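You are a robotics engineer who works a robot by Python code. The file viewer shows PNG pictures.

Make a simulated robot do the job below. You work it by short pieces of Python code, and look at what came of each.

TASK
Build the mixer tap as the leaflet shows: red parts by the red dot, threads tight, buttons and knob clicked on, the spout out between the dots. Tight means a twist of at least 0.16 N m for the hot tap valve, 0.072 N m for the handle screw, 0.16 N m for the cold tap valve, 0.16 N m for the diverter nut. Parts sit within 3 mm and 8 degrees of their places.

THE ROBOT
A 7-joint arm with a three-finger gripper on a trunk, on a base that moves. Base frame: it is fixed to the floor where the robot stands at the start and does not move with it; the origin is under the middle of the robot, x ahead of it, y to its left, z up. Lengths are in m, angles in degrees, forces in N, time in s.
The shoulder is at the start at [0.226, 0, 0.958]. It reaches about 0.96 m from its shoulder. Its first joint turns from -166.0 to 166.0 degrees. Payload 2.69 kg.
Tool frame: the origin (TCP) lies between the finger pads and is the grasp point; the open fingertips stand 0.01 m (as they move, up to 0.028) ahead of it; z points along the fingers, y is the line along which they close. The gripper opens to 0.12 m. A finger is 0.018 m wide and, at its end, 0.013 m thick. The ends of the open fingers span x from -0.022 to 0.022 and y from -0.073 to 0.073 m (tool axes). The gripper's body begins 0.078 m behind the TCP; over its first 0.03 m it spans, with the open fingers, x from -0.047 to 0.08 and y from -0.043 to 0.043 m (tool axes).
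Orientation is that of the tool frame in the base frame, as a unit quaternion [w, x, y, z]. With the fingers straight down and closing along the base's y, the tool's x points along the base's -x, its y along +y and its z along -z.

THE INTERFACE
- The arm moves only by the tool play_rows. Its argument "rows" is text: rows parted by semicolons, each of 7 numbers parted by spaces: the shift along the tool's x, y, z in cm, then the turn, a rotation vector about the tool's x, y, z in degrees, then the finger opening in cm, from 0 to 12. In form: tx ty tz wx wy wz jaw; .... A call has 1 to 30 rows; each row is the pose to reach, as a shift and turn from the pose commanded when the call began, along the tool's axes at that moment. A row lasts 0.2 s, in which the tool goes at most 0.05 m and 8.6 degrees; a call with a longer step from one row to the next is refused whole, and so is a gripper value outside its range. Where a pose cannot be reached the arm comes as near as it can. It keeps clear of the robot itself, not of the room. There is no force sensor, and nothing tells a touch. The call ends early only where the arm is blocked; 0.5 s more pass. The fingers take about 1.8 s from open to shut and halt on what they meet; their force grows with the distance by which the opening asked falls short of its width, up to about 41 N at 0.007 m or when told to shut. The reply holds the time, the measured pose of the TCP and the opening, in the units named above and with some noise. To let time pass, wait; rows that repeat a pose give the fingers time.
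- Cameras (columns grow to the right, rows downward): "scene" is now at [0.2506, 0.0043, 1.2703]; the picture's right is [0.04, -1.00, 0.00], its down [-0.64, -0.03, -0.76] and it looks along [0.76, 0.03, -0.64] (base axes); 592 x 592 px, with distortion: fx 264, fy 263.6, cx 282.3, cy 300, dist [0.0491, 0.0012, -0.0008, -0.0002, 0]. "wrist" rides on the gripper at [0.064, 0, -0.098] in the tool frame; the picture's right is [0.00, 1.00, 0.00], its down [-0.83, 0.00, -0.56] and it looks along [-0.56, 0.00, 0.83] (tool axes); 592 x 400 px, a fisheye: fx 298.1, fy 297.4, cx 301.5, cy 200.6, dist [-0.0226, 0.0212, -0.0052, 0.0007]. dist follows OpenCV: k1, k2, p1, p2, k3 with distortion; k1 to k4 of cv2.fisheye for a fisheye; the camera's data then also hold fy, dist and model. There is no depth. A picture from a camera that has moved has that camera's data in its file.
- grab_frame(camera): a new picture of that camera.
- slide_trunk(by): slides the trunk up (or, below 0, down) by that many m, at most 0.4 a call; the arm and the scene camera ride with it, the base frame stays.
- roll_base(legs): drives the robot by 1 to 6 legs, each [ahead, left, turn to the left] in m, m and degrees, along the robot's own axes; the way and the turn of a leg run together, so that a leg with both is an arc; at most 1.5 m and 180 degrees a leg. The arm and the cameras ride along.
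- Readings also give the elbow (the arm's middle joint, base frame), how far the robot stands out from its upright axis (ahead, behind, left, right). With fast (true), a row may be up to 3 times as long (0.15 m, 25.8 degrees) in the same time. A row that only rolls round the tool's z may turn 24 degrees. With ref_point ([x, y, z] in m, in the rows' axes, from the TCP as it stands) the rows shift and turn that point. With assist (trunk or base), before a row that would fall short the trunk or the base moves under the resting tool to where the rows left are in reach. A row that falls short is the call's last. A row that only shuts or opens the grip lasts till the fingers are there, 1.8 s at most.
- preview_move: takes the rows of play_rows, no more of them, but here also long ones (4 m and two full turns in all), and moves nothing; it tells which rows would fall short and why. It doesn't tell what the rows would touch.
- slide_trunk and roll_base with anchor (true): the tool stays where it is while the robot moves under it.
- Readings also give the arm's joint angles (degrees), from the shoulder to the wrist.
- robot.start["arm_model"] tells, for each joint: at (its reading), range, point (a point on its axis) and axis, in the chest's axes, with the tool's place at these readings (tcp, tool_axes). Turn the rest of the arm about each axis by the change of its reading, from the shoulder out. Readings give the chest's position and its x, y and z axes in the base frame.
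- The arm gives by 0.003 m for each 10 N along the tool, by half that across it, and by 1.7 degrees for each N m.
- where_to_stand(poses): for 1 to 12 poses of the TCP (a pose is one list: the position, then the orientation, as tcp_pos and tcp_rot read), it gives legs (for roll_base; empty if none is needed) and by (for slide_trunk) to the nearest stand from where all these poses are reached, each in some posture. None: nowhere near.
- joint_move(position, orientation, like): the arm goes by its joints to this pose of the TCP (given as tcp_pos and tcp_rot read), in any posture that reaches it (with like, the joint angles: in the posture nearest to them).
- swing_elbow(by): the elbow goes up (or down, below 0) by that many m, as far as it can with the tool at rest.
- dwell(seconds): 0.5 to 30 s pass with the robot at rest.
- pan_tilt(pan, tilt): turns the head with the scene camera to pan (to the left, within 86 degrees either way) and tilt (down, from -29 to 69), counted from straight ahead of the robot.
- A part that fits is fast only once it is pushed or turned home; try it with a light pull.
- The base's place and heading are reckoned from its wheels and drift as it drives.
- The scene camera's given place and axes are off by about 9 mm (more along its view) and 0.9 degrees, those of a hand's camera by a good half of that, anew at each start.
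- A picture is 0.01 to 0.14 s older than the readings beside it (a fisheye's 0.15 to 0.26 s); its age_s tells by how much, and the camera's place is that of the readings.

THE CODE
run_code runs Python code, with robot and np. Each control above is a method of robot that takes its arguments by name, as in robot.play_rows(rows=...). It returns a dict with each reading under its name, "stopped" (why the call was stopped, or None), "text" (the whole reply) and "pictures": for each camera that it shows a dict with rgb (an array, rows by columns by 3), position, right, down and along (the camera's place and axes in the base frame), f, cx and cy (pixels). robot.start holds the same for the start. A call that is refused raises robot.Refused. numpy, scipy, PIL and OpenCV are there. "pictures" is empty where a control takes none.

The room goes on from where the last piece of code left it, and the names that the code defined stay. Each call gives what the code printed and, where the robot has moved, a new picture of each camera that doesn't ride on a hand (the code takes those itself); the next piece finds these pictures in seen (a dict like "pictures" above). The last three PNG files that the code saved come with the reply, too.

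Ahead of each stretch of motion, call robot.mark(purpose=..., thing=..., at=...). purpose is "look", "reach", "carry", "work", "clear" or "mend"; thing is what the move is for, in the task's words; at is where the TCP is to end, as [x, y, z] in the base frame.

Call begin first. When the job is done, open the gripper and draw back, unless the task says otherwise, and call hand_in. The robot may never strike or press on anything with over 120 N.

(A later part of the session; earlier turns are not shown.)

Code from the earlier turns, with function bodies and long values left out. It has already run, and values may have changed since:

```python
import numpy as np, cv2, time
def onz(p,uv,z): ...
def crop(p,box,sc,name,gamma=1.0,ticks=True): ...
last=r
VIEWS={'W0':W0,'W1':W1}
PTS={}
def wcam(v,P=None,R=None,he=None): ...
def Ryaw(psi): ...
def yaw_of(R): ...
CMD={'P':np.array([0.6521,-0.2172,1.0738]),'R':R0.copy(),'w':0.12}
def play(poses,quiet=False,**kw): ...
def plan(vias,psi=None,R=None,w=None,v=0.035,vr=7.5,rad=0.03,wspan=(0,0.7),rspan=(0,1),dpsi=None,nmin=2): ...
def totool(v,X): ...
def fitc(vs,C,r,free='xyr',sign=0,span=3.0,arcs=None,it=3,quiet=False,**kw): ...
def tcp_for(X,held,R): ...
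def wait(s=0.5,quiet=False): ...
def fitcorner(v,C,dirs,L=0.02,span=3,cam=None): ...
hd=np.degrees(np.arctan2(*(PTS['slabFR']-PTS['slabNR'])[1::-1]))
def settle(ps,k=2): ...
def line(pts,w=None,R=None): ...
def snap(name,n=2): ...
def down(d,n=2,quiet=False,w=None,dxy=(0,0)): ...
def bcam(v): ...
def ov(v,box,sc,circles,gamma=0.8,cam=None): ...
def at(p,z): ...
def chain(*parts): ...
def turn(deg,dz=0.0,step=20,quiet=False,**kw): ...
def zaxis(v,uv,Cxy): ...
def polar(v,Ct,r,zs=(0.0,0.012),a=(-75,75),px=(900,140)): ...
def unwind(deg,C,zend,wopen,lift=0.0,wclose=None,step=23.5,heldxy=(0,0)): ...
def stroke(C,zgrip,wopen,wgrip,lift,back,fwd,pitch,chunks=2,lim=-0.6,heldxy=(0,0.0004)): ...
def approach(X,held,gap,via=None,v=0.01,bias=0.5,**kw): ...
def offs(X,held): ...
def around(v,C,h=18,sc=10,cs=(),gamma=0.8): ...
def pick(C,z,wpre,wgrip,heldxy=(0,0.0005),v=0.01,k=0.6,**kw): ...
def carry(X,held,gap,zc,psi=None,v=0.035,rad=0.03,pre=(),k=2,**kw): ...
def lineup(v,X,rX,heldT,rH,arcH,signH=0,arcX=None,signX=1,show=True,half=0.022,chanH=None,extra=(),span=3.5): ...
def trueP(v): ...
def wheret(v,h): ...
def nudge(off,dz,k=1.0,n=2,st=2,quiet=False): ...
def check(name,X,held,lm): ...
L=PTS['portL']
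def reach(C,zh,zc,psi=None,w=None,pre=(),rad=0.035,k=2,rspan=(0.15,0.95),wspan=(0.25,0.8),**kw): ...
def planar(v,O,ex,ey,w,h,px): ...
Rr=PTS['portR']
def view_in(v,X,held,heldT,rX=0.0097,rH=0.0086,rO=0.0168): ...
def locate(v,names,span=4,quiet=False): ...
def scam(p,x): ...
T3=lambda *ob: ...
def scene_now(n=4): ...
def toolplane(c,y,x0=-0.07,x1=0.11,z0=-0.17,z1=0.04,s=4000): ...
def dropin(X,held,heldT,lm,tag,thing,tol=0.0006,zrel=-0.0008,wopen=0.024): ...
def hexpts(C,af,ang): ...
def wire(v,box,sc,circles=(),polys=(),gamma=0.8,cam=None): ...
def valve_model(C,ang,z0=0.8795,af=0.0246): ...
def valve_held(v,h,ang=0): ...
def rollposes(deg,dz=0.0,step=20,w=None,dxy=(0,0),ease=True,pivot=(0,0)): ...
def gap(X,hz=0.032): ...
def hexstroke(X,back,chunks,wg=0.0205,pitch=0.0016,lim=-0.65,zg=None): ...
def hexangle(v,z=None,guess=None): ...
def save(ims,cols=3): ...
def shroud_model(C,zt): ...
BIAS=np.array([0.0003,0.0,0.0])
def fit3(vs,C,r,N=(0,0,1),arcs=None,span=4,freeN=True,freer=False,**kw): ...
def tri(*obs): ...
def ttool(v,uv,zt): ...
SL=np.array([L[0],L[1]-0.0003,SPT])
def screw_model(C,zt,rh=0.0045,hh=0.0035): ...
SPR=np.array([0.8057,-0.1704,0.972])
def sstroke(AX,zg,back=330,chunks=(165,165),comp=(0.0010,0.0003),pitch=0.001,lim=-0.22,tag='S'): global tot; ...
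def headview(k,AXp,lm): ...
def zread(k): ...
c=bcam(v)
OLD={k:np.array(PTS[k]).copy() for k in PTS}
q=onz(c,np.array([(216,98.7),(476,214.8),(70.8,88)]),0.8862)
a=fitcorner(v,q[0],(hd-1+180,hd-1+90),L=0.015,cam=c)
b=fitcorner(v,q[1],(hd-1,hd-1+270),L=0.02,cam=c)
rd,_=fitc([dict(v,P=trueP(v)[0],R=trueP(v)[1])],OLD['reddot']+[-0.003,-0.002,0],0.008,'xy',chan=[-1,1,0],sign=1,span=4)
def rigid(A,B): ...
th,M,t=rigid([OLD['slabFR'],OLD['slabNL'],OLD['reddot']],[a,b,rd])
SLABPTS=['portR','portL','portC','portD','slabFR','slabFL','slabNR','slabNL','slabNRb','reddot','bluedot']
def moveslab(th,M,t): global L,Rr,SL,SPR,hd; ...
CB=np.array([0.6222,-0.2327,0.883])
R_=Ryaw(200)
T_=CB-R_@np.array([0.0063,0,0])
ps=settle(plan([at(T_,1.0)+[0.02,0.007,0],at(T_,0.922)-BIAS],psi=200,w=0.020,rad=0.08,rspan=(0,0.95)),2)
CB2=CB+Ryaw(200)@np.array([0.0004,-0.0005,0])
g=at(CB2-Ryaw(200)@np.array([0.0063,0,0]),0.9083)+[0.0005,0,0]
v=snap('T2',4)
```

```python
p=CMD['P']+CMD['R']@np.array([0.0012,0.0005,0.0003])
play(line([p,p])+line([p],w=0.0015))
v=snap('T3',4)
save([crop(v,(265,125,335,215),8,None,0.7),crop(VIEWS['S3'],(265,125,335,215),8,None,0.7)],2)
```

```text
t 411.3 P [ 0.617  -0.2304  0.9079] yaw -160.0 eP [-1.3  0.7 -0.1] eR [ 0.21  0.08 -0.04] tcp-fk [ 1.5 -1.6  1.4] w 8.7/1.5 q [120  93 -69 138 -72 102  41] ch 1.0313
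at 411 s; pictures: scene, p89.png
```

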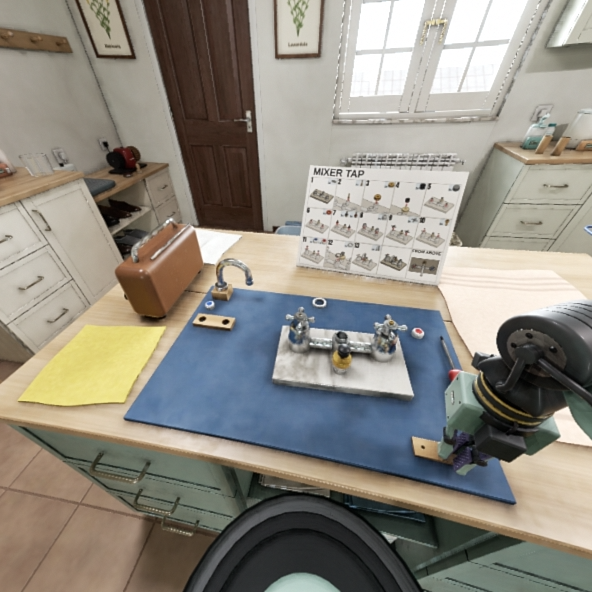

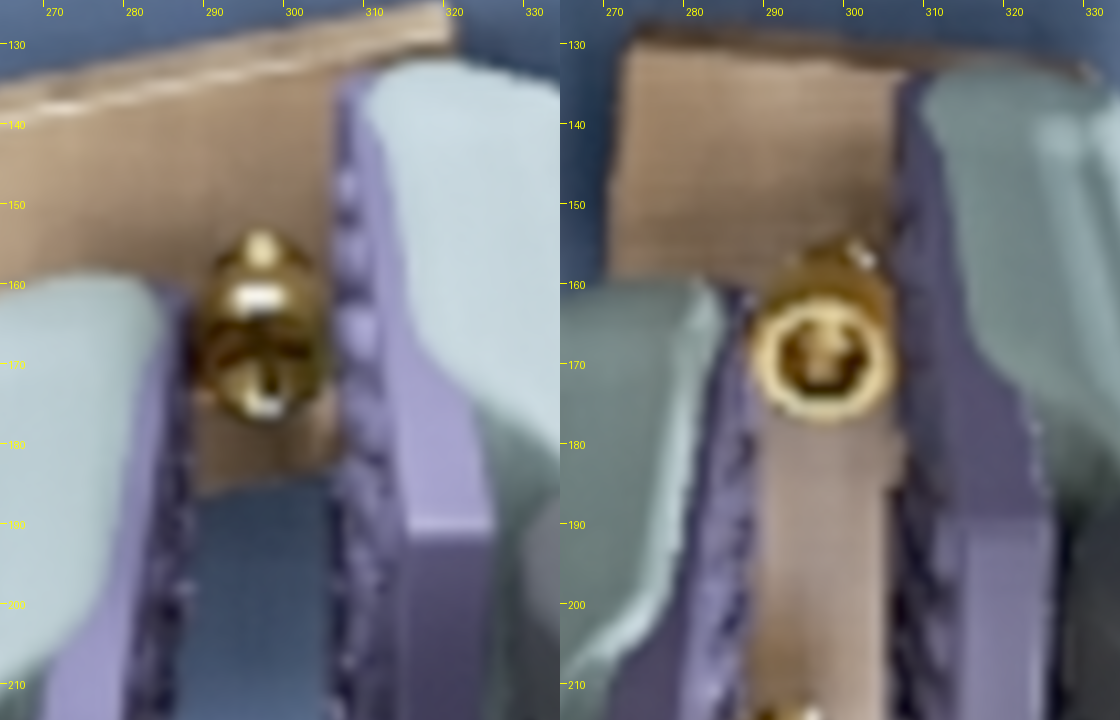

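```python
BT=0.9762; SPL=at(SL,0.972)
stip=np.array([0.0060,0.0001,0.0402])
robot.mark(purpose='carry',thing='left handle screw',at=[0.814,-0.006,1.008])
P=tcp_for(at(SPL,BT+0.003),stip,Ryaw(137))-BIAS
p0=CMD['P']+[-0.0006,0.0003,0]
ps=chain(lambda:line([p0+[0,0,0.002],p0+[0,0,0.006]]),lambda:settle(plan([at(p0,1.03),at(P,1.036),P],psi=137,rad=0.09,v=0.033,rspan=(0.1,0.95)),2))
print(np.array([p[0] for p in ps]).round(3)[::2])
play(ps)
v=snap('T4',4); locate(v,('slabFL','bluedot','slabNL','reddot','portC'))
print((wheret(v,stip)-SPL)*1000,'true-cmd',(trueP(v)[0]-CMD['P'])*1000)
save([ov(v,(0,0,592,400),1.5,[(PTS['reddot'],0.008),(PTS['bluedot'],0.008),(PTS['portC'],0.0104)]),ov(v,(260,110,340,200),6.6,[(at(SPL,BT),0.0035),(at(SPL,BT),0.0077,'cyan'),(at(SPL,BT-0.0038),0.013),(wheret(v,stip),0.0025,'red')],0.8)],2)
```

```text
[[ 0.618 -0.231  0.91 ]
 [ 0.618 -0.231  0.917]
 [ 0.618 -0.231  0.943]
 [ 0.625 -0.222  0.992]
 [ 0.658 -0.184  1.029]
 [ 0.701 -0.135  1.033]
 [ 0.743 -0.086  1.034]
 [ 0.784 -0.04   1.034]
 [ 0.808 -0.011  1.028]
 [ 0.813 -0.006  1.019]
 [ 0.813 -0.006  1.019]]
t 415.6 P [ 0.8124 -0.0055  1.0198] yaw 137.1 eP [-0.8  0.2  0.4] eR [-0.08 -0.32  0.12] tcp-fk [ 0.5 -0.5  1.6] w 8.7/1.5 q [ 66 115 -69 115 -59  98  12] ch 1.0316
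T4 pic pose [ 0.8136 -0.0047  1.0199] dv [1.14 0.85 0.09] [-0.01  0.    0.03] res [-0.2 -0.1 -0.1 -0.3  0.1  1.5  0.2  1.3  0.2 -1.4]
[-0.1275  0.8654  7.6596] true-cmd [0.293  1.0733 0.493 ]
at 416 s; pictures: scene, p90.png
```

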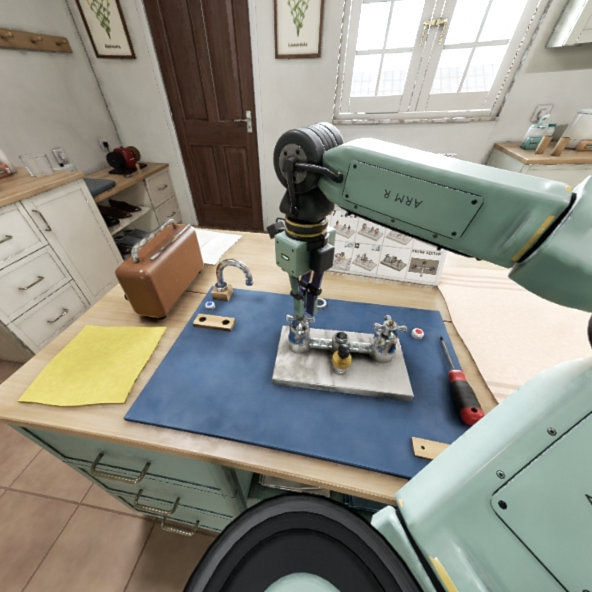

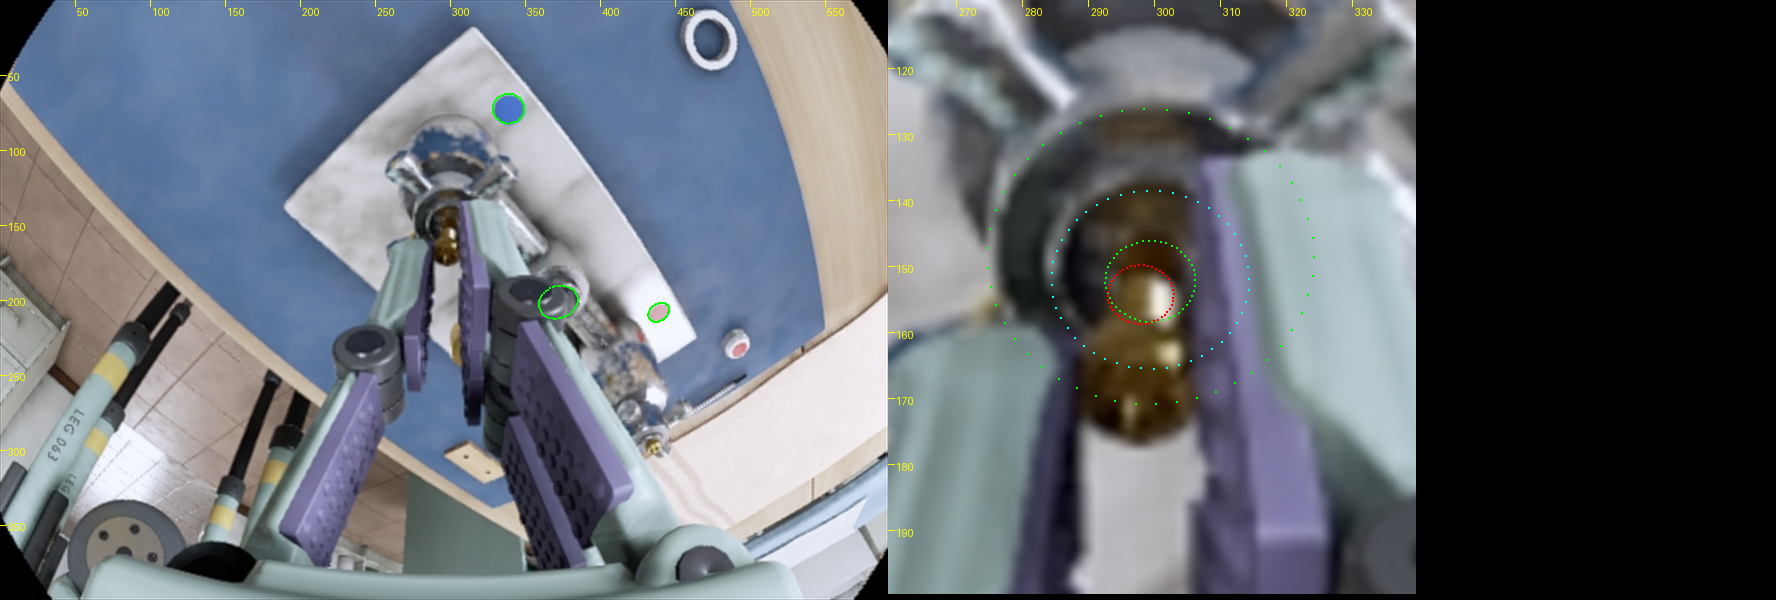

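```python
lmL=('slabFL','bluedot','slabNL','reddot')
p0=CMD['P'].copy()
r=play(settle(line([p0+[0,-0.0005,-0.002],p0+[0,-0.0007,-0.004],p0+[0,-0.0007,-0.006]]),2))
v=snap('T5',4); locate(v,lmL,quiet=True); o=wheret(v,stip)-SPL; print(o*1000,'true-cmd',(trueP(v)[0]-CMD['P'])*1000)
save([ov(v,(265,125,335,195),10,[(at(SPL,BT),0.0077,'cyan'),(at(SPL,BT-0.0038),0.013)],0.8)],1)
```

```text
t 416.7 P [ 0.8122 -0.006   1.0161] yaw 137.1 eP [-1.   0.4  2.7] eR [-0.05 -0.12  0.13] tcp-fk [-0.3 -0.9  1.9] w 8.7/1.5 q [ 66 114 -69 115 -59  97  12] ch 1.0317
[-0.6796 -0.3189  4.4865] true-cmd [-0.3585  0.4906  3.2996]
at 417 s; pictures: scene, p91.png
```

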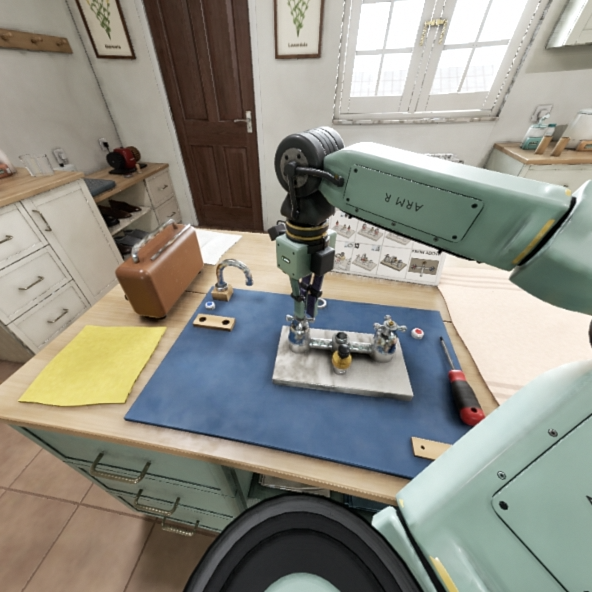

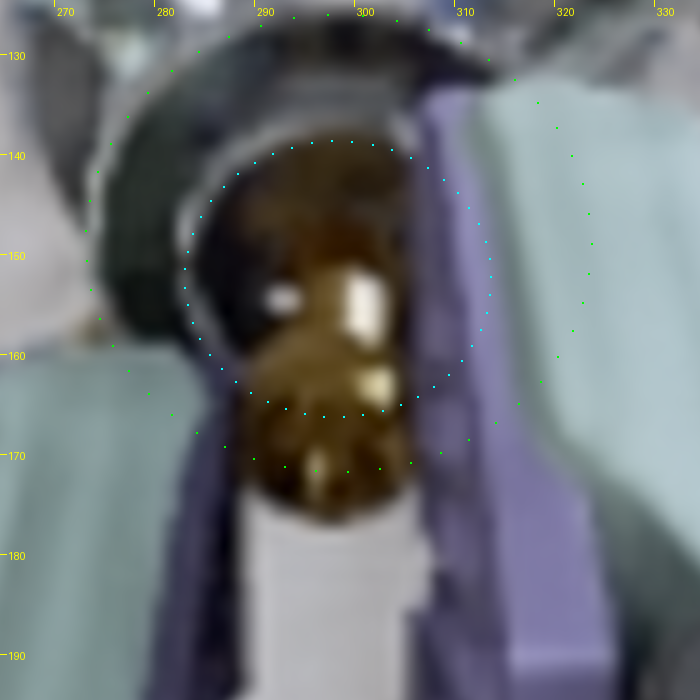

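```python
p0=CMD['P'].copy(); d=CMD['R']@np.array([0.0014,-0.0002,0])
r=play(settle(line([p0+[0,0,0.0035]+d*0.3,p0+[0,0,0.004]+d,p0+[0,0,0.002]+d,p0+d]),2))
v=snap('T6',4); locate(v,lmL,quiet=True); o=wheret(v,stip)-SPL; print(o*1000,'true-cmd',(trueP(v)[0]-CMD['P'])*1000)
save([ov(v,(265,125,335,195),10,[(at(SPL,BT),0.0077,'cyan'),(at(SPL,BT-0.0038),0.013)],0.8)],1)
```

```text
t 418.0 P [ 0.8143 -0.0042  1.0129] yaw 137.2 eP [ 0.2  1.1 -0.5] eR [-0.08 -0.24  0.19] tcp-fk [-0.8 -0.1  2. ] w 8.7/1.5 q [ 66 114 -70 115 -59  97  13] ch 1.0316
[1.323  2.0556 1.1253] true-cmd [ 0.8009  1.8231 -0.051 ]
at 418 s; pictures: scene, p92.png
```

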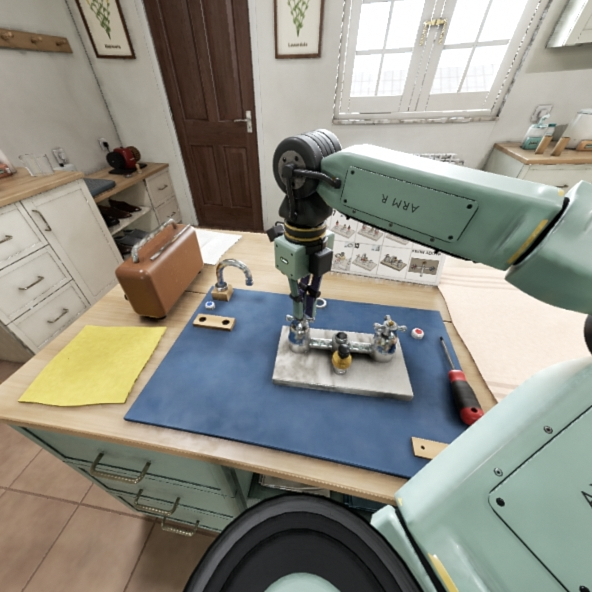

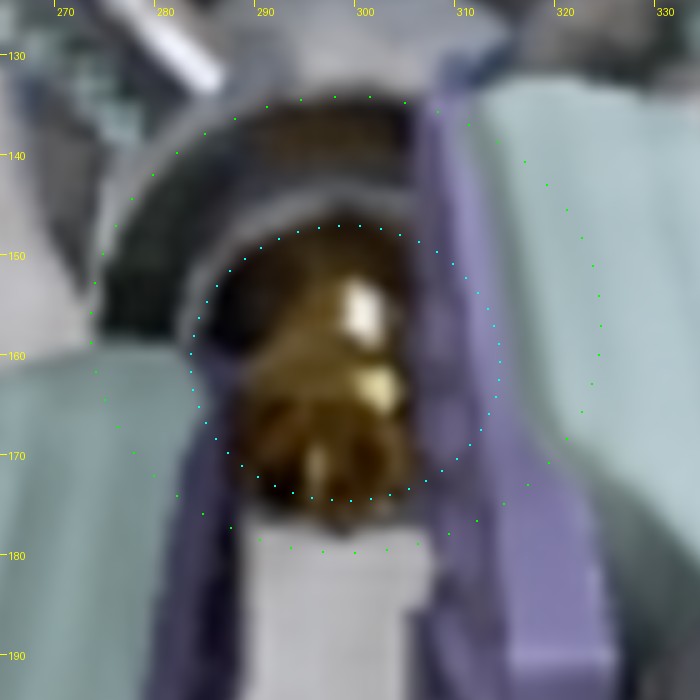

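```python
p0=CMD['P'].copy(); d=np.array([-0.0005,-0.0009,0])
r=play(settle(line([p0+d,p0+d+[0,0,-0.0012],p0+d+[0,0,-0.0024]]),2))
v=snap('T7',4); locate(v,lmL,quiet=True); o=wheret(v,stip)-SPL; print(o*1000,'true-cmd',(trueP(v)[0]-CMD['P'])*1000)
save([ov(v,(265,125,335,195),10,[(at(SPL,BT),0.0077,'cyan'),(at(SPL,BT-0.0038),0.013)],0.8)],1)
```

```text
t 419.1 P [ 0.8138 -0.0053  1.01  ] yaw 137.2 eP [ 0.1  0.9 -1. ] eR [-0.16 -0.27  0.17] tcp-fk [ 0.1 -1.5  0.7] w 8.7/1.5 q [ 66 114 -70 116 -60  97  13] ch 1.0316
[ 0.6378  1.0583 -2.1274] true-cmd [ 0.6065  1.7645 -0.901 ]
at 419 s; pictures: scene, p93.png
```

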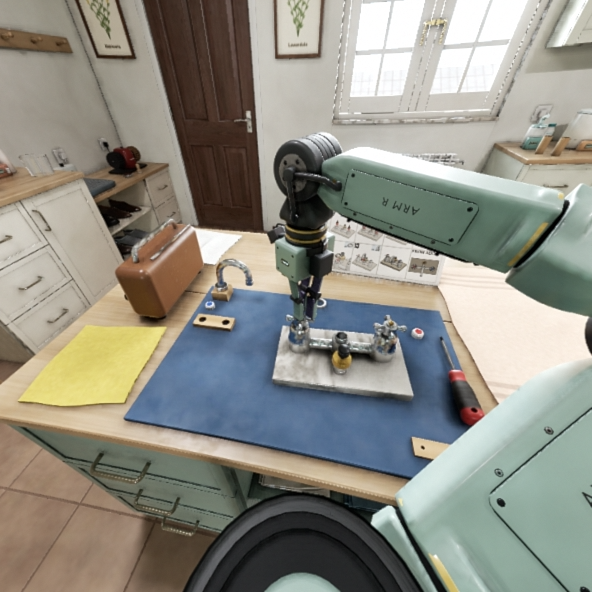

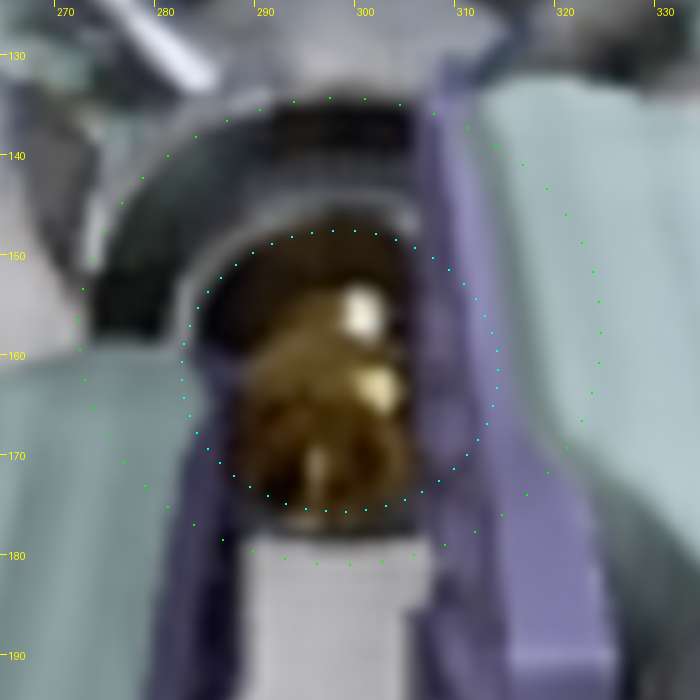

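```python
robot.mark(purpose='work',thing='left handle screw',at=[0.814,-0.006,1.006])
r=down(0.005,n=3)
z_stop=r['P'][2]
if r['eP'][2]>1.0 and r['width']>0.008:
    tot=0; r=turn(152,-0.0003,step=17,pivot=(0.0058,0.0001),dxy=(0,0.0005)); tot+=152; wait(0.5)
v=snap('T8',4)
save([ov(v,(0,0,592,400),1.5,[(PTS['reddot'],0.008),(PTS['bluedot'],0.008),(PTS['portC'],0.0104)]),crop(v,(265,125,335,195),8.5,None,0.8)],2)
```

```text
t 419.9 P [ 0.8131 -0.0055  1.0073] yaw 137.1 eP [-0.5  0.7  1.3] eR [-0.06 -0.11  0.08] tcp-fk [ 0.2 -1.4  1.1] w 8.7/1.5 q [ 66 114 -70 116 -60  96  13] ch 1.0316
t 422.4 P [0.8195 0.0037 1.0071] yaw -70.9 eP [-0.5  0.1  1.4] eR [0.54 0.01 0.09] tcp-fk [0.1 0.1 1.2] w 8.7/1.5 q [ 65 115 -71 115 -60  95 165] ch 1.0314
t 422.9 P [0.8193 0.0041 1.0067] yaw -70.9 eP [-0.6  0.5  1. ] eR [0.36 0.23 0.05] tcp-fk [ 0.4 -0.2  1.6] w 8.7/1.5 q [ 65 115 -71 115 -60  95 165] ch 1.0315
at 423 s; pictures: scene, p94.png
```

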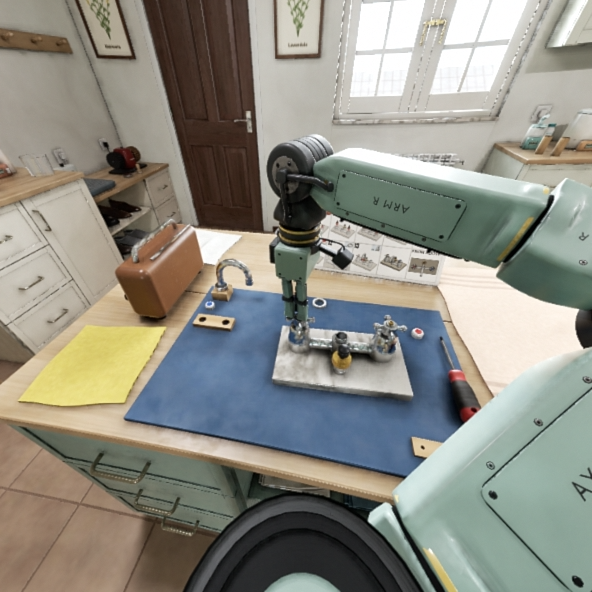

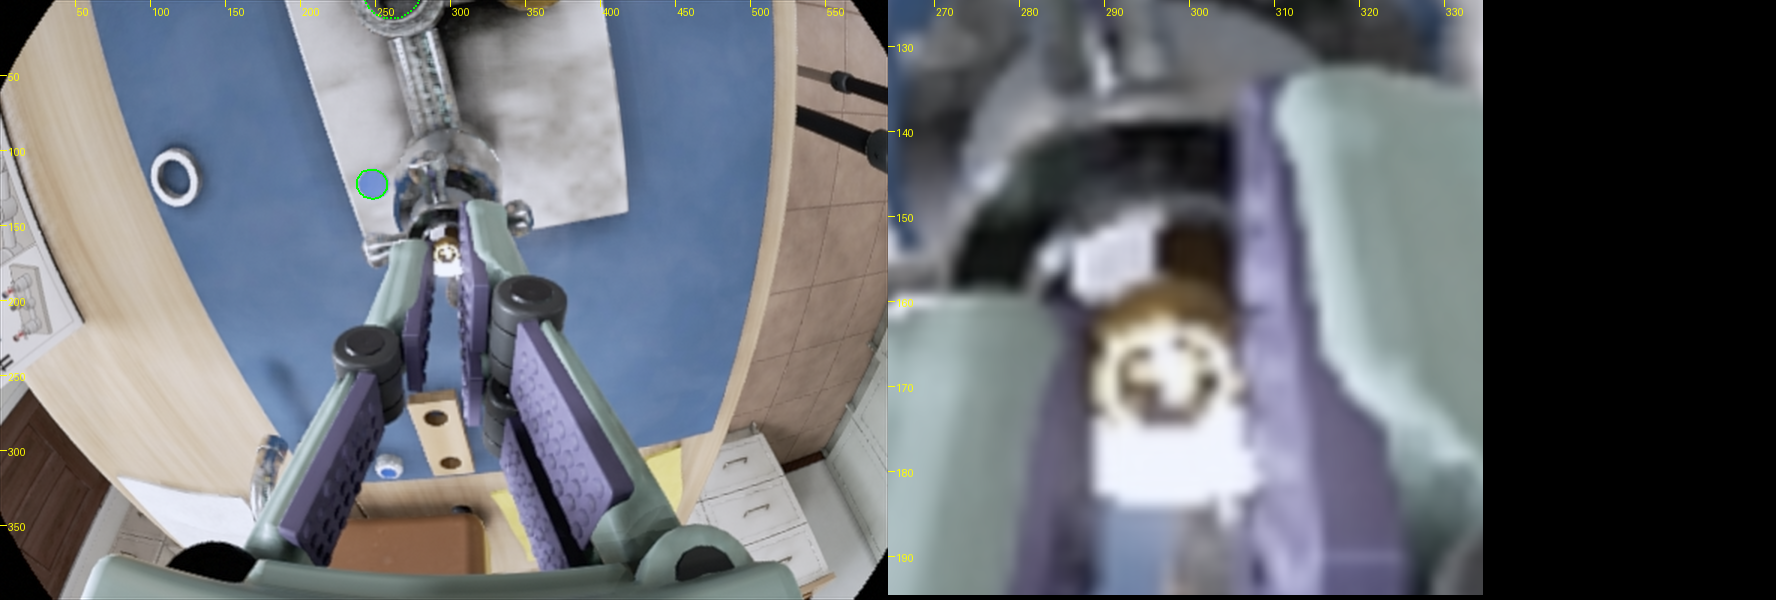

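```python
lm2=('bluedot','slabNL')
v=VIEWS['T8']; locate(v,lm2); zc0=CMD['P'][2]
ims=[crop(v,(275,140,320,190),9,None,0.8)]
for i in range(2):
    play(settle(line([CMD['P']-[0,0,0.0022],CMD['P']-[0,0,0.0044]]),2)); z=zread('T9%d'%i); ims.append(crop(VIEWS['T9%d'%i],(275,140,320,190),9,None,0.8))
    if z<trueP(v)[0][2]-0.0012: break
save(ims,3)
```

```text
T8 pic pose [0.8195 0.0042 1.0075] dv [0.13 0.12 0.76] [ 0.  0. -0.] res [-0.2 -0.   0.5  0.3]
t 423.9 P [0.8199 0.0039 1.0065] yaw -70.9 eP [-0.1  0.3  5.2] eR [0.35 0.15 0.1 ] tcp-fk [-0.2 -0.   1.6] w 8.7/1.5 q [ 65 115 -71 115 -60  95 165] ch 1.0322
T90 true z 1.0074 true-cmd [-0.28  0.33  6.13] yaw 0.10
t 424.8 P [0.8202 0.004  1.0061] yaw -70.9 eP [0.2 0.4 9.2] eR [ 0.15 -0.03  0.12] tcp-fk [-0.5 -0.2  1.7] w 8.7/1.5 q [ 65 115 -71 115 -60  95 165] ch 1.0323
T91 true z 1.0068 true-cmd [-0.14  0.31  9.85] yaw 0.12
at 425 s; pictures: scene, p95.png
```

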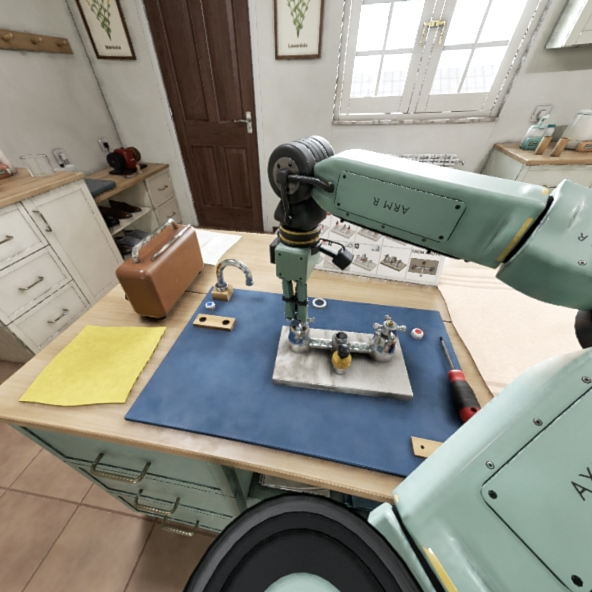

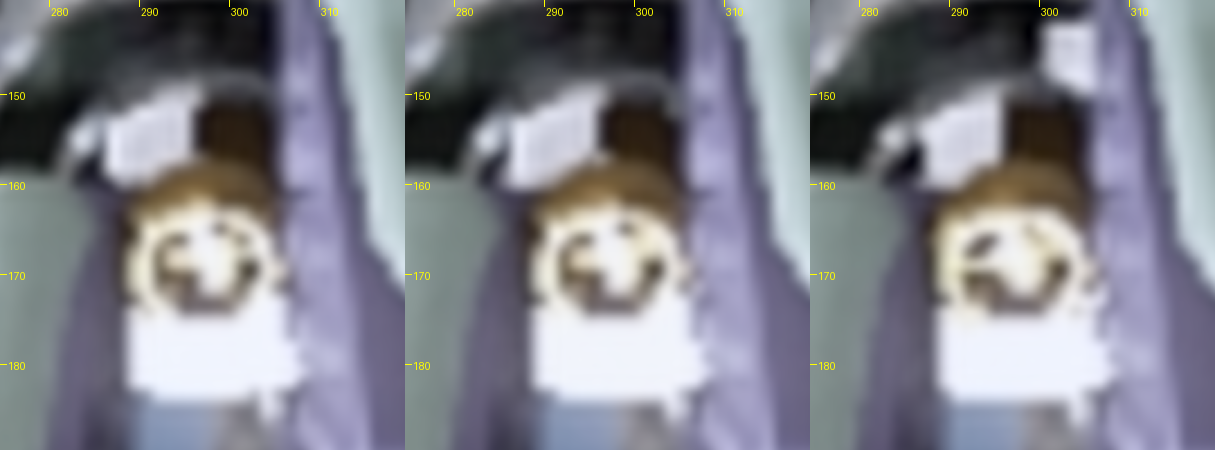

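```python
play(line([at(CMD['P'],1.002),at(CMD['P'],1.0072)]))
AXL=np.array([0.8179,-0.0014,0])
play(unwind(330,AXL+np.array([0.0007,0.0,0]),1.0078,0.025,lift=0.003,heldxy=(0.0062,0.0001))); 
v=snap('T10',4); locate(v,('slabNL','portC','bluedot'))
print(totool(dict(P=trueP(v)[0],R=trueP(v)[1]),at(AXL,0.98))*1000,'true-cmd',(trueP(v)[0]-CMD['P'])*1000)
save([ov(v,(0,0,592,400),1.5,[(PTS['bluedot'],0.008),(PTS['portC'],0.0104)]),ov(v,(265,125,335,195),8.5,[(at(AXL,0.9762),0.0077,'cyan'),(at(AXL,0.9825),0.0042,'red')],0.8)],2)
```

```text
t 425.4 P [0.8198 0.0038 1.0068] yaw -70.8 eP [-0.2  0.2 -0.4] eR [0.07 0.03 0.16] tcp-fk [0. 0. 1.] w 8.7/1.5 q [ 64 114 -71 115 -60  96 165] ch 1.0319
t 429.7 P [0.8229 0.0029 1.0087] yaw -41.3 eP [-0.5  0.3  0.9] eR [-0.22 -0.07 -0.32] tcp-fk [0.2 0.1 0.6] w 24.4/25.0 q [  60  103  -65  114  -67  106 -160] ch 1.0344
T10 pic pose [0.823  0.0034 1.0084] dv [ 0.14  0.55 -0.31] [ 0.02 -0.04 -1.71] res [-0.3  2.1  1.  -0.8 -1.5  0.5]
[ 7.0556 -0.5463 28.3404] true-cmd [-0.3351  0.8109  0.5564]
at 430 s; pictures: scene, p96.png
```

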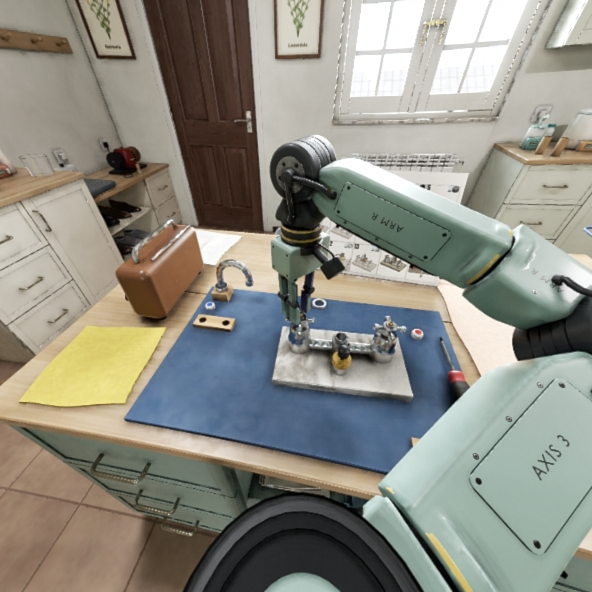

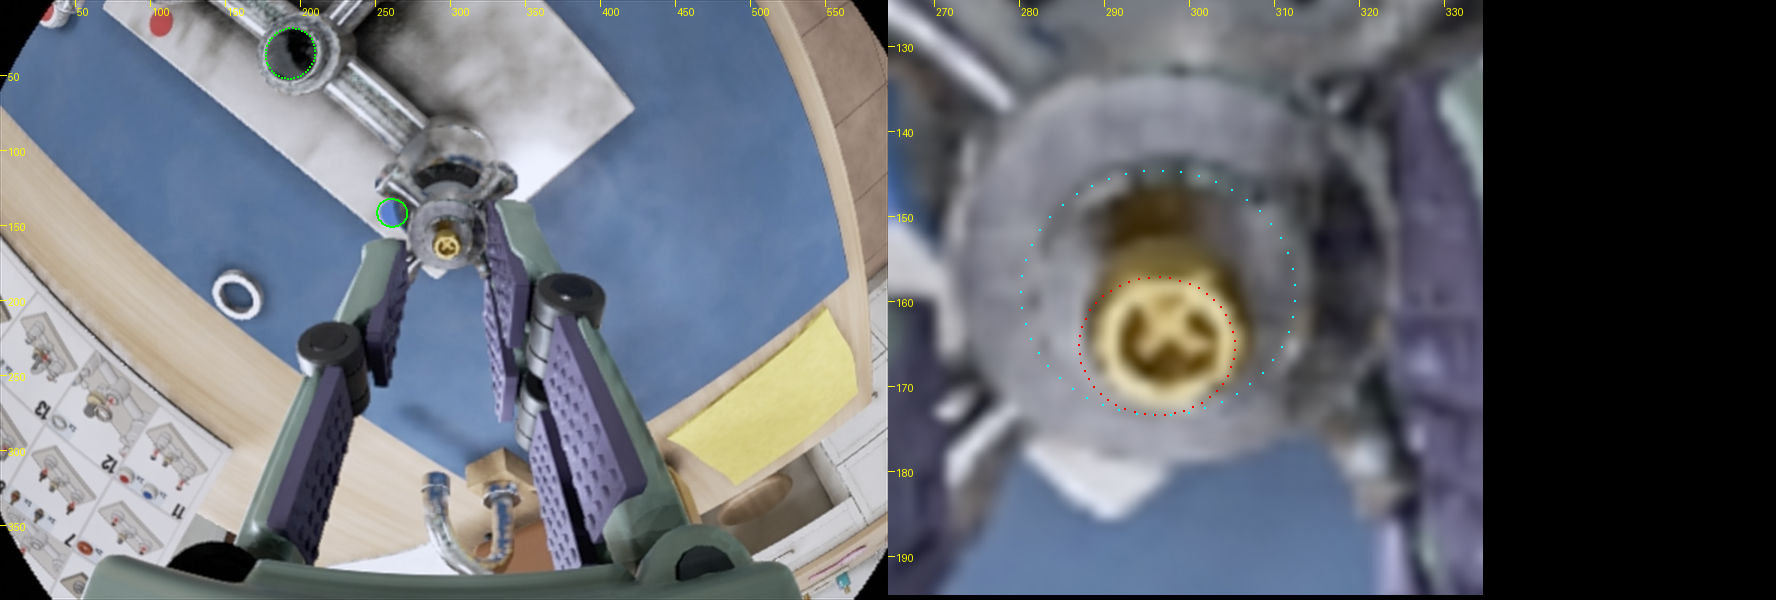

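```python
def chunks_(chs,pitch=0.0008,dxy=(0,0)):
    global tot
    for i,d in enumerate(chs):
        r=turn(d,-pitch*d/360,step=17,pivot=(0.0062,0.0001),dxy=dxy if i==0 else (0,0)); tot+=d
        if r['width']<0.0083 or np.hypot(*r['eP'][:2])>2.6: print('STOP',tot); return False
    print('   total',tot); return True
p=CMD['P']+CMD['R']@np.array([0.0009,0,0.0005])
play(line([p])+line([p],w=0.0015))
ims=[crop(snap('T11a',2),(275,140,320,190),8,None,0.8)]
ok=chunks_((165,165),dxy=(0,0.0005)); wait(0.5)
ims.append(crop(snap('T11b',3),(275,140,320,190),8,None,0.8))
if ok:
    play(unwind(330,AXL+np.array([0.0,-0.0006,0]),1.0066,0.025,lift=0.003,heldxy=(0.0062,0.0001),wclose=0.0015))
    ims.append(crop(snap('T12a',2),(275,140,320,190),8,None,0.8))
save(ims,3)
```

```text
t 430.8 P [0.8225 0.0033 1.0072] yaw -41.2 eP [-0.2  1.3 -0.1] eR [-0.21 -0.07 -0.24] tcp-fk [ 1.1 -0.9  0.4] w 9.2/1.5 q [  60  103  -65  114  -67  106 -160] ch 1.0343
t 433.5 P [ 0.8134 -0.0073  1.0067] yaw 124.4 eP [-1.  -0.7 -0.2] eR [-0.14 -0.01  0.4 ] tcp-fk [ 0.6 -1.3 -0. ] w 9.2/1.5 q [ 66 112 -69 116 -61  98   1] ch 1.0314
t 436.1 P [0.8199 0.0042 1.0069] yaw -70.8 eP [-0.2 -0.1  0.3] eR [0.12 0.02 0.21] tcp-fk [-1.1  0.6  0.7] w 9.2/1.5 q [ 65 115 -71 115 -60  95 165] ch 1.0328
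   total 482
t 436.6 P [0.8195 0.0051 1.0069] yaw -71.1 eP [-0.5  0.8  0.3] eR [ 0.03 -0.01 -0.1 ] tcp-fk [-0.7 -0.3  0.7] w 9.2/1.5 q [ 65 115 -71 115 -60  95 165] ch 1.0328
t 441.8 P [0.8218 0.0023 1.0065] yaw -40.9 eP [-0.8  0.3 -0.1] eR [ 0.07 -0.36  0.1 ] tcp-fk [-0.6 -1.3  0.4] w 8.9/1.5 q [  60  103  -65  115  -67  106 -160] ch 1.0334
at 442 s; pictures: scene, p97.png
```

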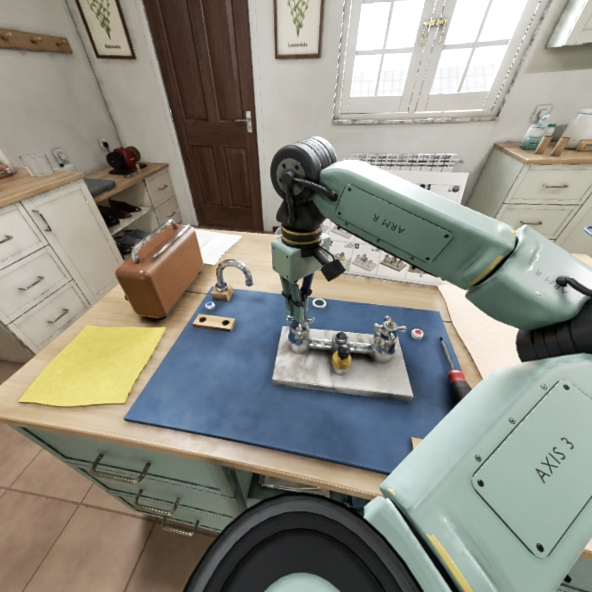

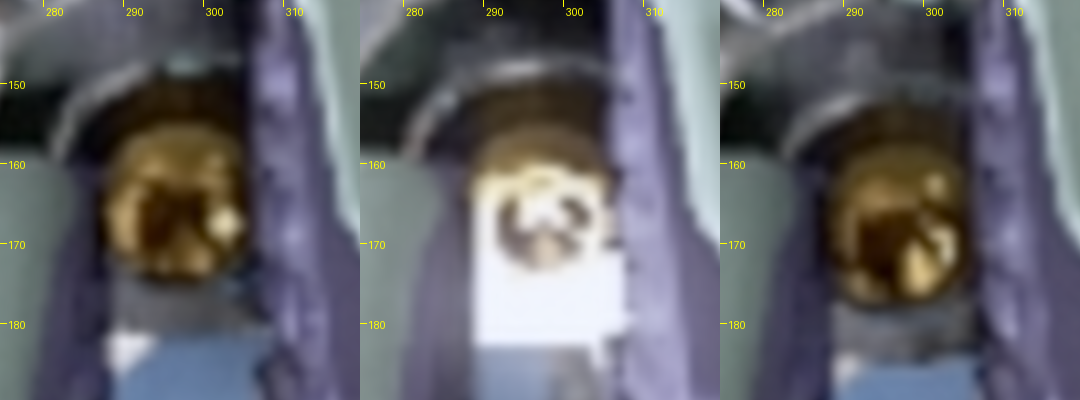

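```python
def chunks_(chs,pitch=0.0008,dxy=(0,0),px=0.0062):
    global tot
    for i,d in enumerate(chs):
        r=turn(d,-pitch*d/360,step=17,pivot=(px,0.0001),dxy=dxy if i==0 else (0,0)); tot+=d
        if r['width']<0.0083 or np.hypot(*r['eP'][:2])>2.6: print('STOP',tot); return False
    print('   total',tot); return True
ok=chunks_((110,220),px=0.0053,dxy=(-0.0005,0.0003)); wait(0.5)
ims=[crop(snap('T12b',3),(275,140,320,190),8,None,0.8)]
if ok:
    play(unwind(330,AXL+np.array([0.0005,0.0,0]),1.0063,0.025,lift=0.003,heldxy=(0.0062,0.0001),wclose=0.0015))
    ims.append(crop(snap('T13a',2),(275,140,320,190),8,None,0.8))
save(ims,3)
```

```text
t 443.8 P [ 0.8196 -0.007   1.0059] yaw 69.4 eP [-0.3 -0.9 -0.4] eR [-0.22 -0.34  0.43] tcp-fk [ 0.6 -0.3  0.6] w 8.9/1.5 q [ 66 113 -70 115 -61  97 -55] ch 1.0321
t 446.9 P [0.8187 0.0038 1.0059] yaw -71.2 eP [-1.2 -0.1 -0. ] eR [ 0.39 -0.15 -0.22] tcp-fk [ 1.  -2.1  0.1] w 8.9/1.5 q [ 65 115 -71 116 -60  95 165] ch 1.0325
   total 812
t 447.4 P [0.8192 0.0034 1.0058] yaw -70.8 eP [-0.7 -0.4 -0.1] eR [ 0.06 -0.14  0.21] tcp-fk [ 0.7 -1.7  0.2] w 8.9/1.5 q [ 65 115 -71 115 -60  95 165] ch 1.0326
t 452.5 P [0.823  0.0026 1.005 ] yaw -40.9 eP [-0.2 -0.  -1.3] eR [-0.17 -0.02  0.12] tcp-fk [-0.3 -1.2  1.6] w 8.9/1.5 q [  60  104  -66  114  -66  105 -160] ch 1.0332
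at 453 s; pictures: scene, p98.png
```

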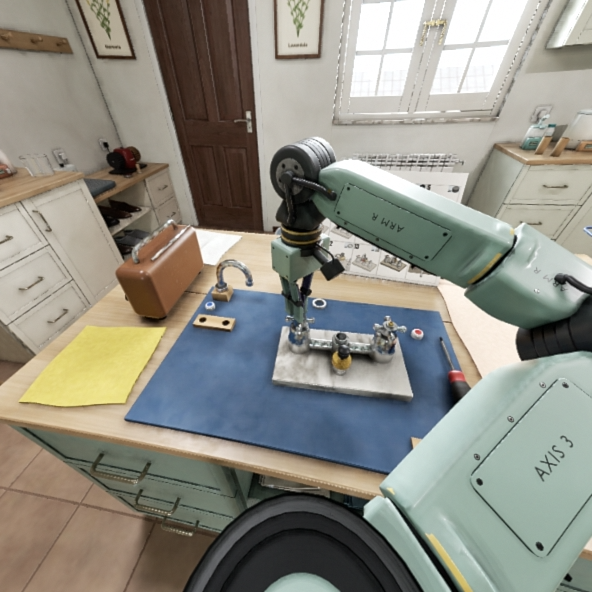

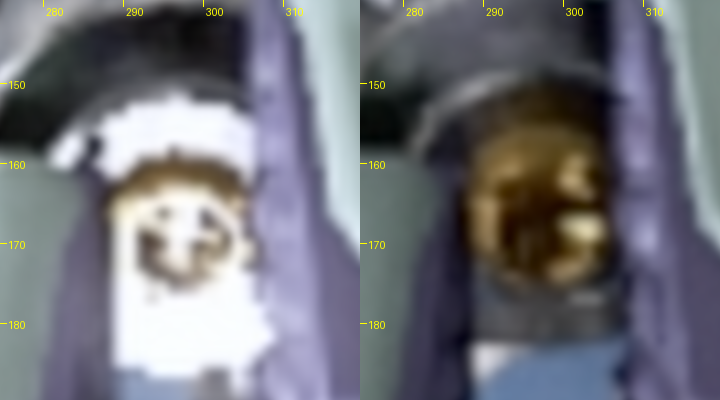

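```python
ok=chunks_((165,165),px=0.0062,dxy=(-0.0005,0.0)); wait(0.5)
v=snap('T13b',3); locate(v,lm2); ims=[crop(v,(275,140,320,190),8,None,0.8)]
if ok:
    play(unwind(330,AXL+np.array([0.0007,0.0002,0]),1.0060,0.025,lift=0.003,heldxy=(0.0062,0.0001),wclose=0.0015))
    ims.append(crop(snap('T14a',2),(275,140,320,190),8,None,0.8))
save(ims,3)
```

```text
t 455.1 P [ 0.8135 -0.0075  1.0042] yaw 124.3 eP [-0.8 -1.  -1.7] eR [ 0.03 -0.22  0.27] tcp-fk [-0.9 -0.4  2.2] w 8.9/1.5 q [ 66 112 -70 116 -61  98   0] ch 1.0311
t 457.7 P [0.8199 0.0046 1.0061] yaw -70.7 eP [-0.1  0.2  0.6] eR [ 0.27 -0.15  0.34] tcp-fk [-0.3 -0.9 -0.1] w 8.9/1.5 q [ 65 116 -72 115 -59  94 165] ch 1.0338
   total 1142
t 458.2 P [0.8196 0.0048 1.0064] yaw -70.7 eP [-0.4  0.4  0.9] eR [ 0.24 -0.11  0.34] tcp-fk [ 0.  -1.1 -0.4] w 8.9/1.5 q [ 65 116 -72 115 -59  94 165] ch 1.0338
T13b pic pose [0.8196 0.0046 1.006 ] dv [ 0.01 -0.24 -0.47] [-0.    0.   -0.01] res [ 0.1 -0.2 -0.4  0.2]
t 463.3 P [0.823  0.003  1.0066] yaw -40.9 eP [-0.3  0.2  0.6] eR [-0.14  0.06  0.08] tcp-fk [-1.4 -1.6  0.2] w 9.2/1.5 q [  60  105  -66  114  -66  104 -161] ch 1.0340
at 463 s; pictures: scene, p99.png
```

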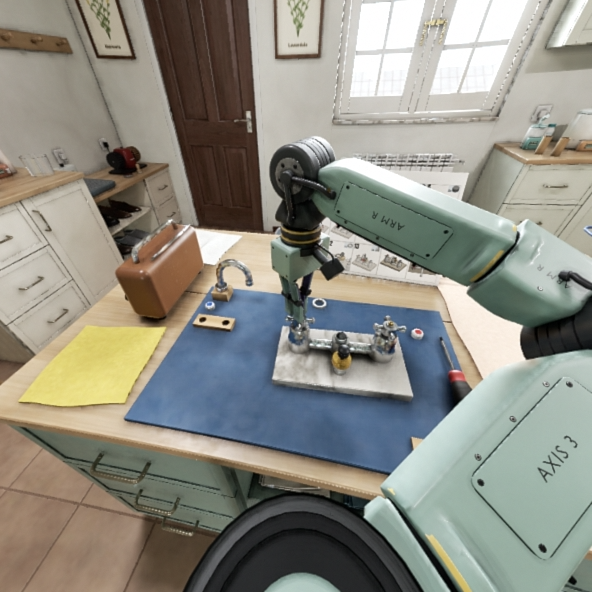

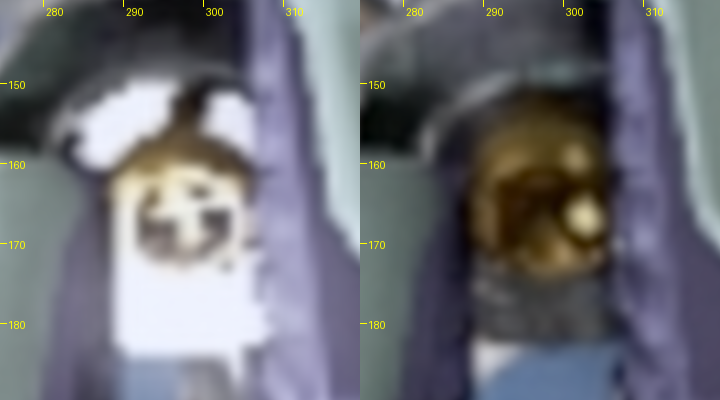

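```python
def axx(): return (at(AXL,0.98)-last['P'])@last['R']*1000
ims=[]; print(axx())
for i,d in enumerate((100,60,60,55,55)):
    r=turn(d,-0.0004*d/360,step=15,pivot=(0.0064,0.0001),dxy=(-0.0005,0) if i==0 else (0,0)); tot+=d
    a=axx(); print('   total',tot,'axis in tool',a.round(1))
    ims.append(crop(snap('T15_%d'%i,2),(275,140,320,190),7,None,0.8))
    if r['width']<0.0086 or a[0]<4.9 or a[0]>8.0 or r['eR'][2]<-0.3: break
save(ims,5)
```

```text
[ 6.6845 -0.0019 26.5981]
t 465.3 P [ 0.8209 -0.0072  1.0061] yaw 59.3 eP [-0.2 -0.3  0.2] eR [ 0.11 -0.18  0.26] tcp-fk [ 0.8 -1.4  0.2] w 9.2/1.5 q [ 65 113 -71 115 -61  96 -66] ch 1.0351
   total 1242 axis in tool [ 6.6  0.4 26.1]
t 466.7 P [ 0.8136 -0.0078  1.0048] yaw 119.1 eP [-1.1 -1.  -1. ] eR [-0.26  0.07  0.12] tcp-fk [-0.  -1.   1.3] w 9.2/1.5 q [ 67 113 -70 116 -61  96  -5] ch 1.0320
   total 1302 axis in tool [ 7.7  0.5 24.8]
t 468.2 P [ 0.8103 -0.0013  1.0048] yaw 179.4 eP [-1.2  0.1 -0.9] eR [-0.3  -0.08  0.37] tcp-fk [-1.  -1.2  0.6] w 9.2/1.5 q [ 66 113 -70 117 -60  97  56] ch 1.0324
   total 1362 axis in tool [ 7.6  0.1 24.8]
t 469.6 P [0.8133 0.0042 1.0047] yaw -125.8 eP [-1.   0.3 -1. ] eR [-0.09 -0.04  0.24] tcp-fk [ 0.4 -0.9  1.8] w 9.2/1.5 q [ 65 113 -70 116 -60  97 112] ch 1.0316
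   total 1417 axis in tool [ 7.3 -0.5 24.7]
t 470.9 P [0.8194 0.0046 1.0053] yaw -70.8 eP [-0.7 -0.1 -0.4] eR [-0.04  0.03  0.18] tcp-fk [ 0.9 -0.7  0.8] w 9.1/1.5 q [ 65 116 -72 115 -59  94 164] ch 1.0337
   total 1472 axis in tool [ 6.2 -0.5 25.3]
at 471 s; pictures: scene, p100.png
```

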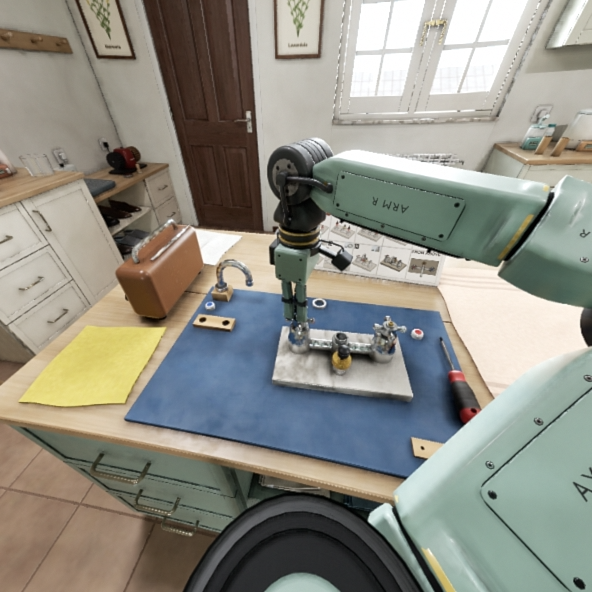

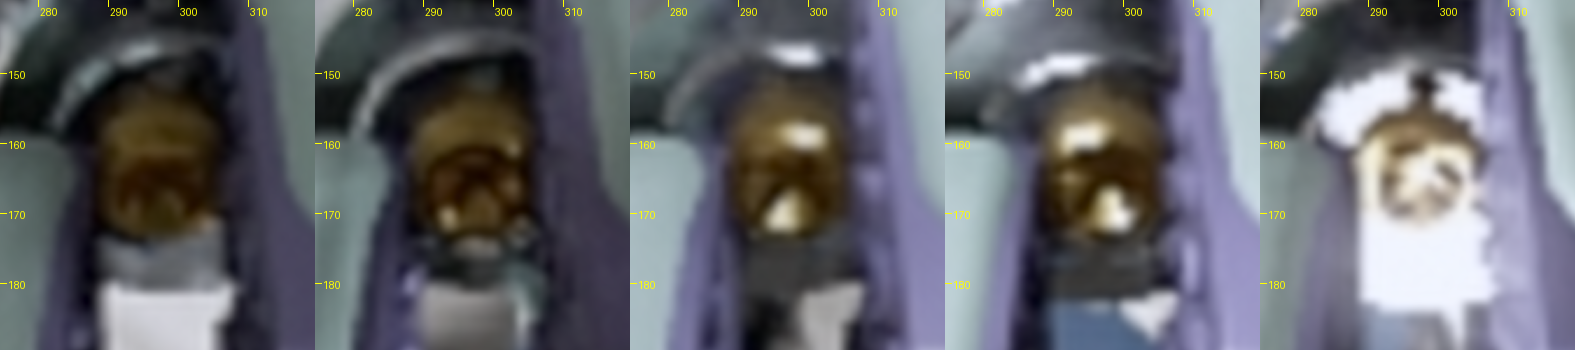

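```python
play(unwind(200,AXL+np.array([0.0006,0.0,0]),1.0060,0.025,lift=0.001,heldxy=(0.0066,0.0001),wclose=0.0015))
print(axx()); ims=[crop(snap('T16',2),(275,140,320,190),7,None,0.8)]
save(ims,5)
```

```text
t 474.8 P [ 0.8172 -0.008   1.0057] yaw 89.0 eP [-1.3 -0.  -0.3] eR [-0.03 -0.04 -0.03] tcp-fk [ 0.3 -2.2  0.3] w 9.2/1.5 q [ 63 105 -66 116 -65 104 -32] ch 1.0339
[ 6.6139  0.7922 25.6601]
at 475 s; pictures: scene, p101.png
```

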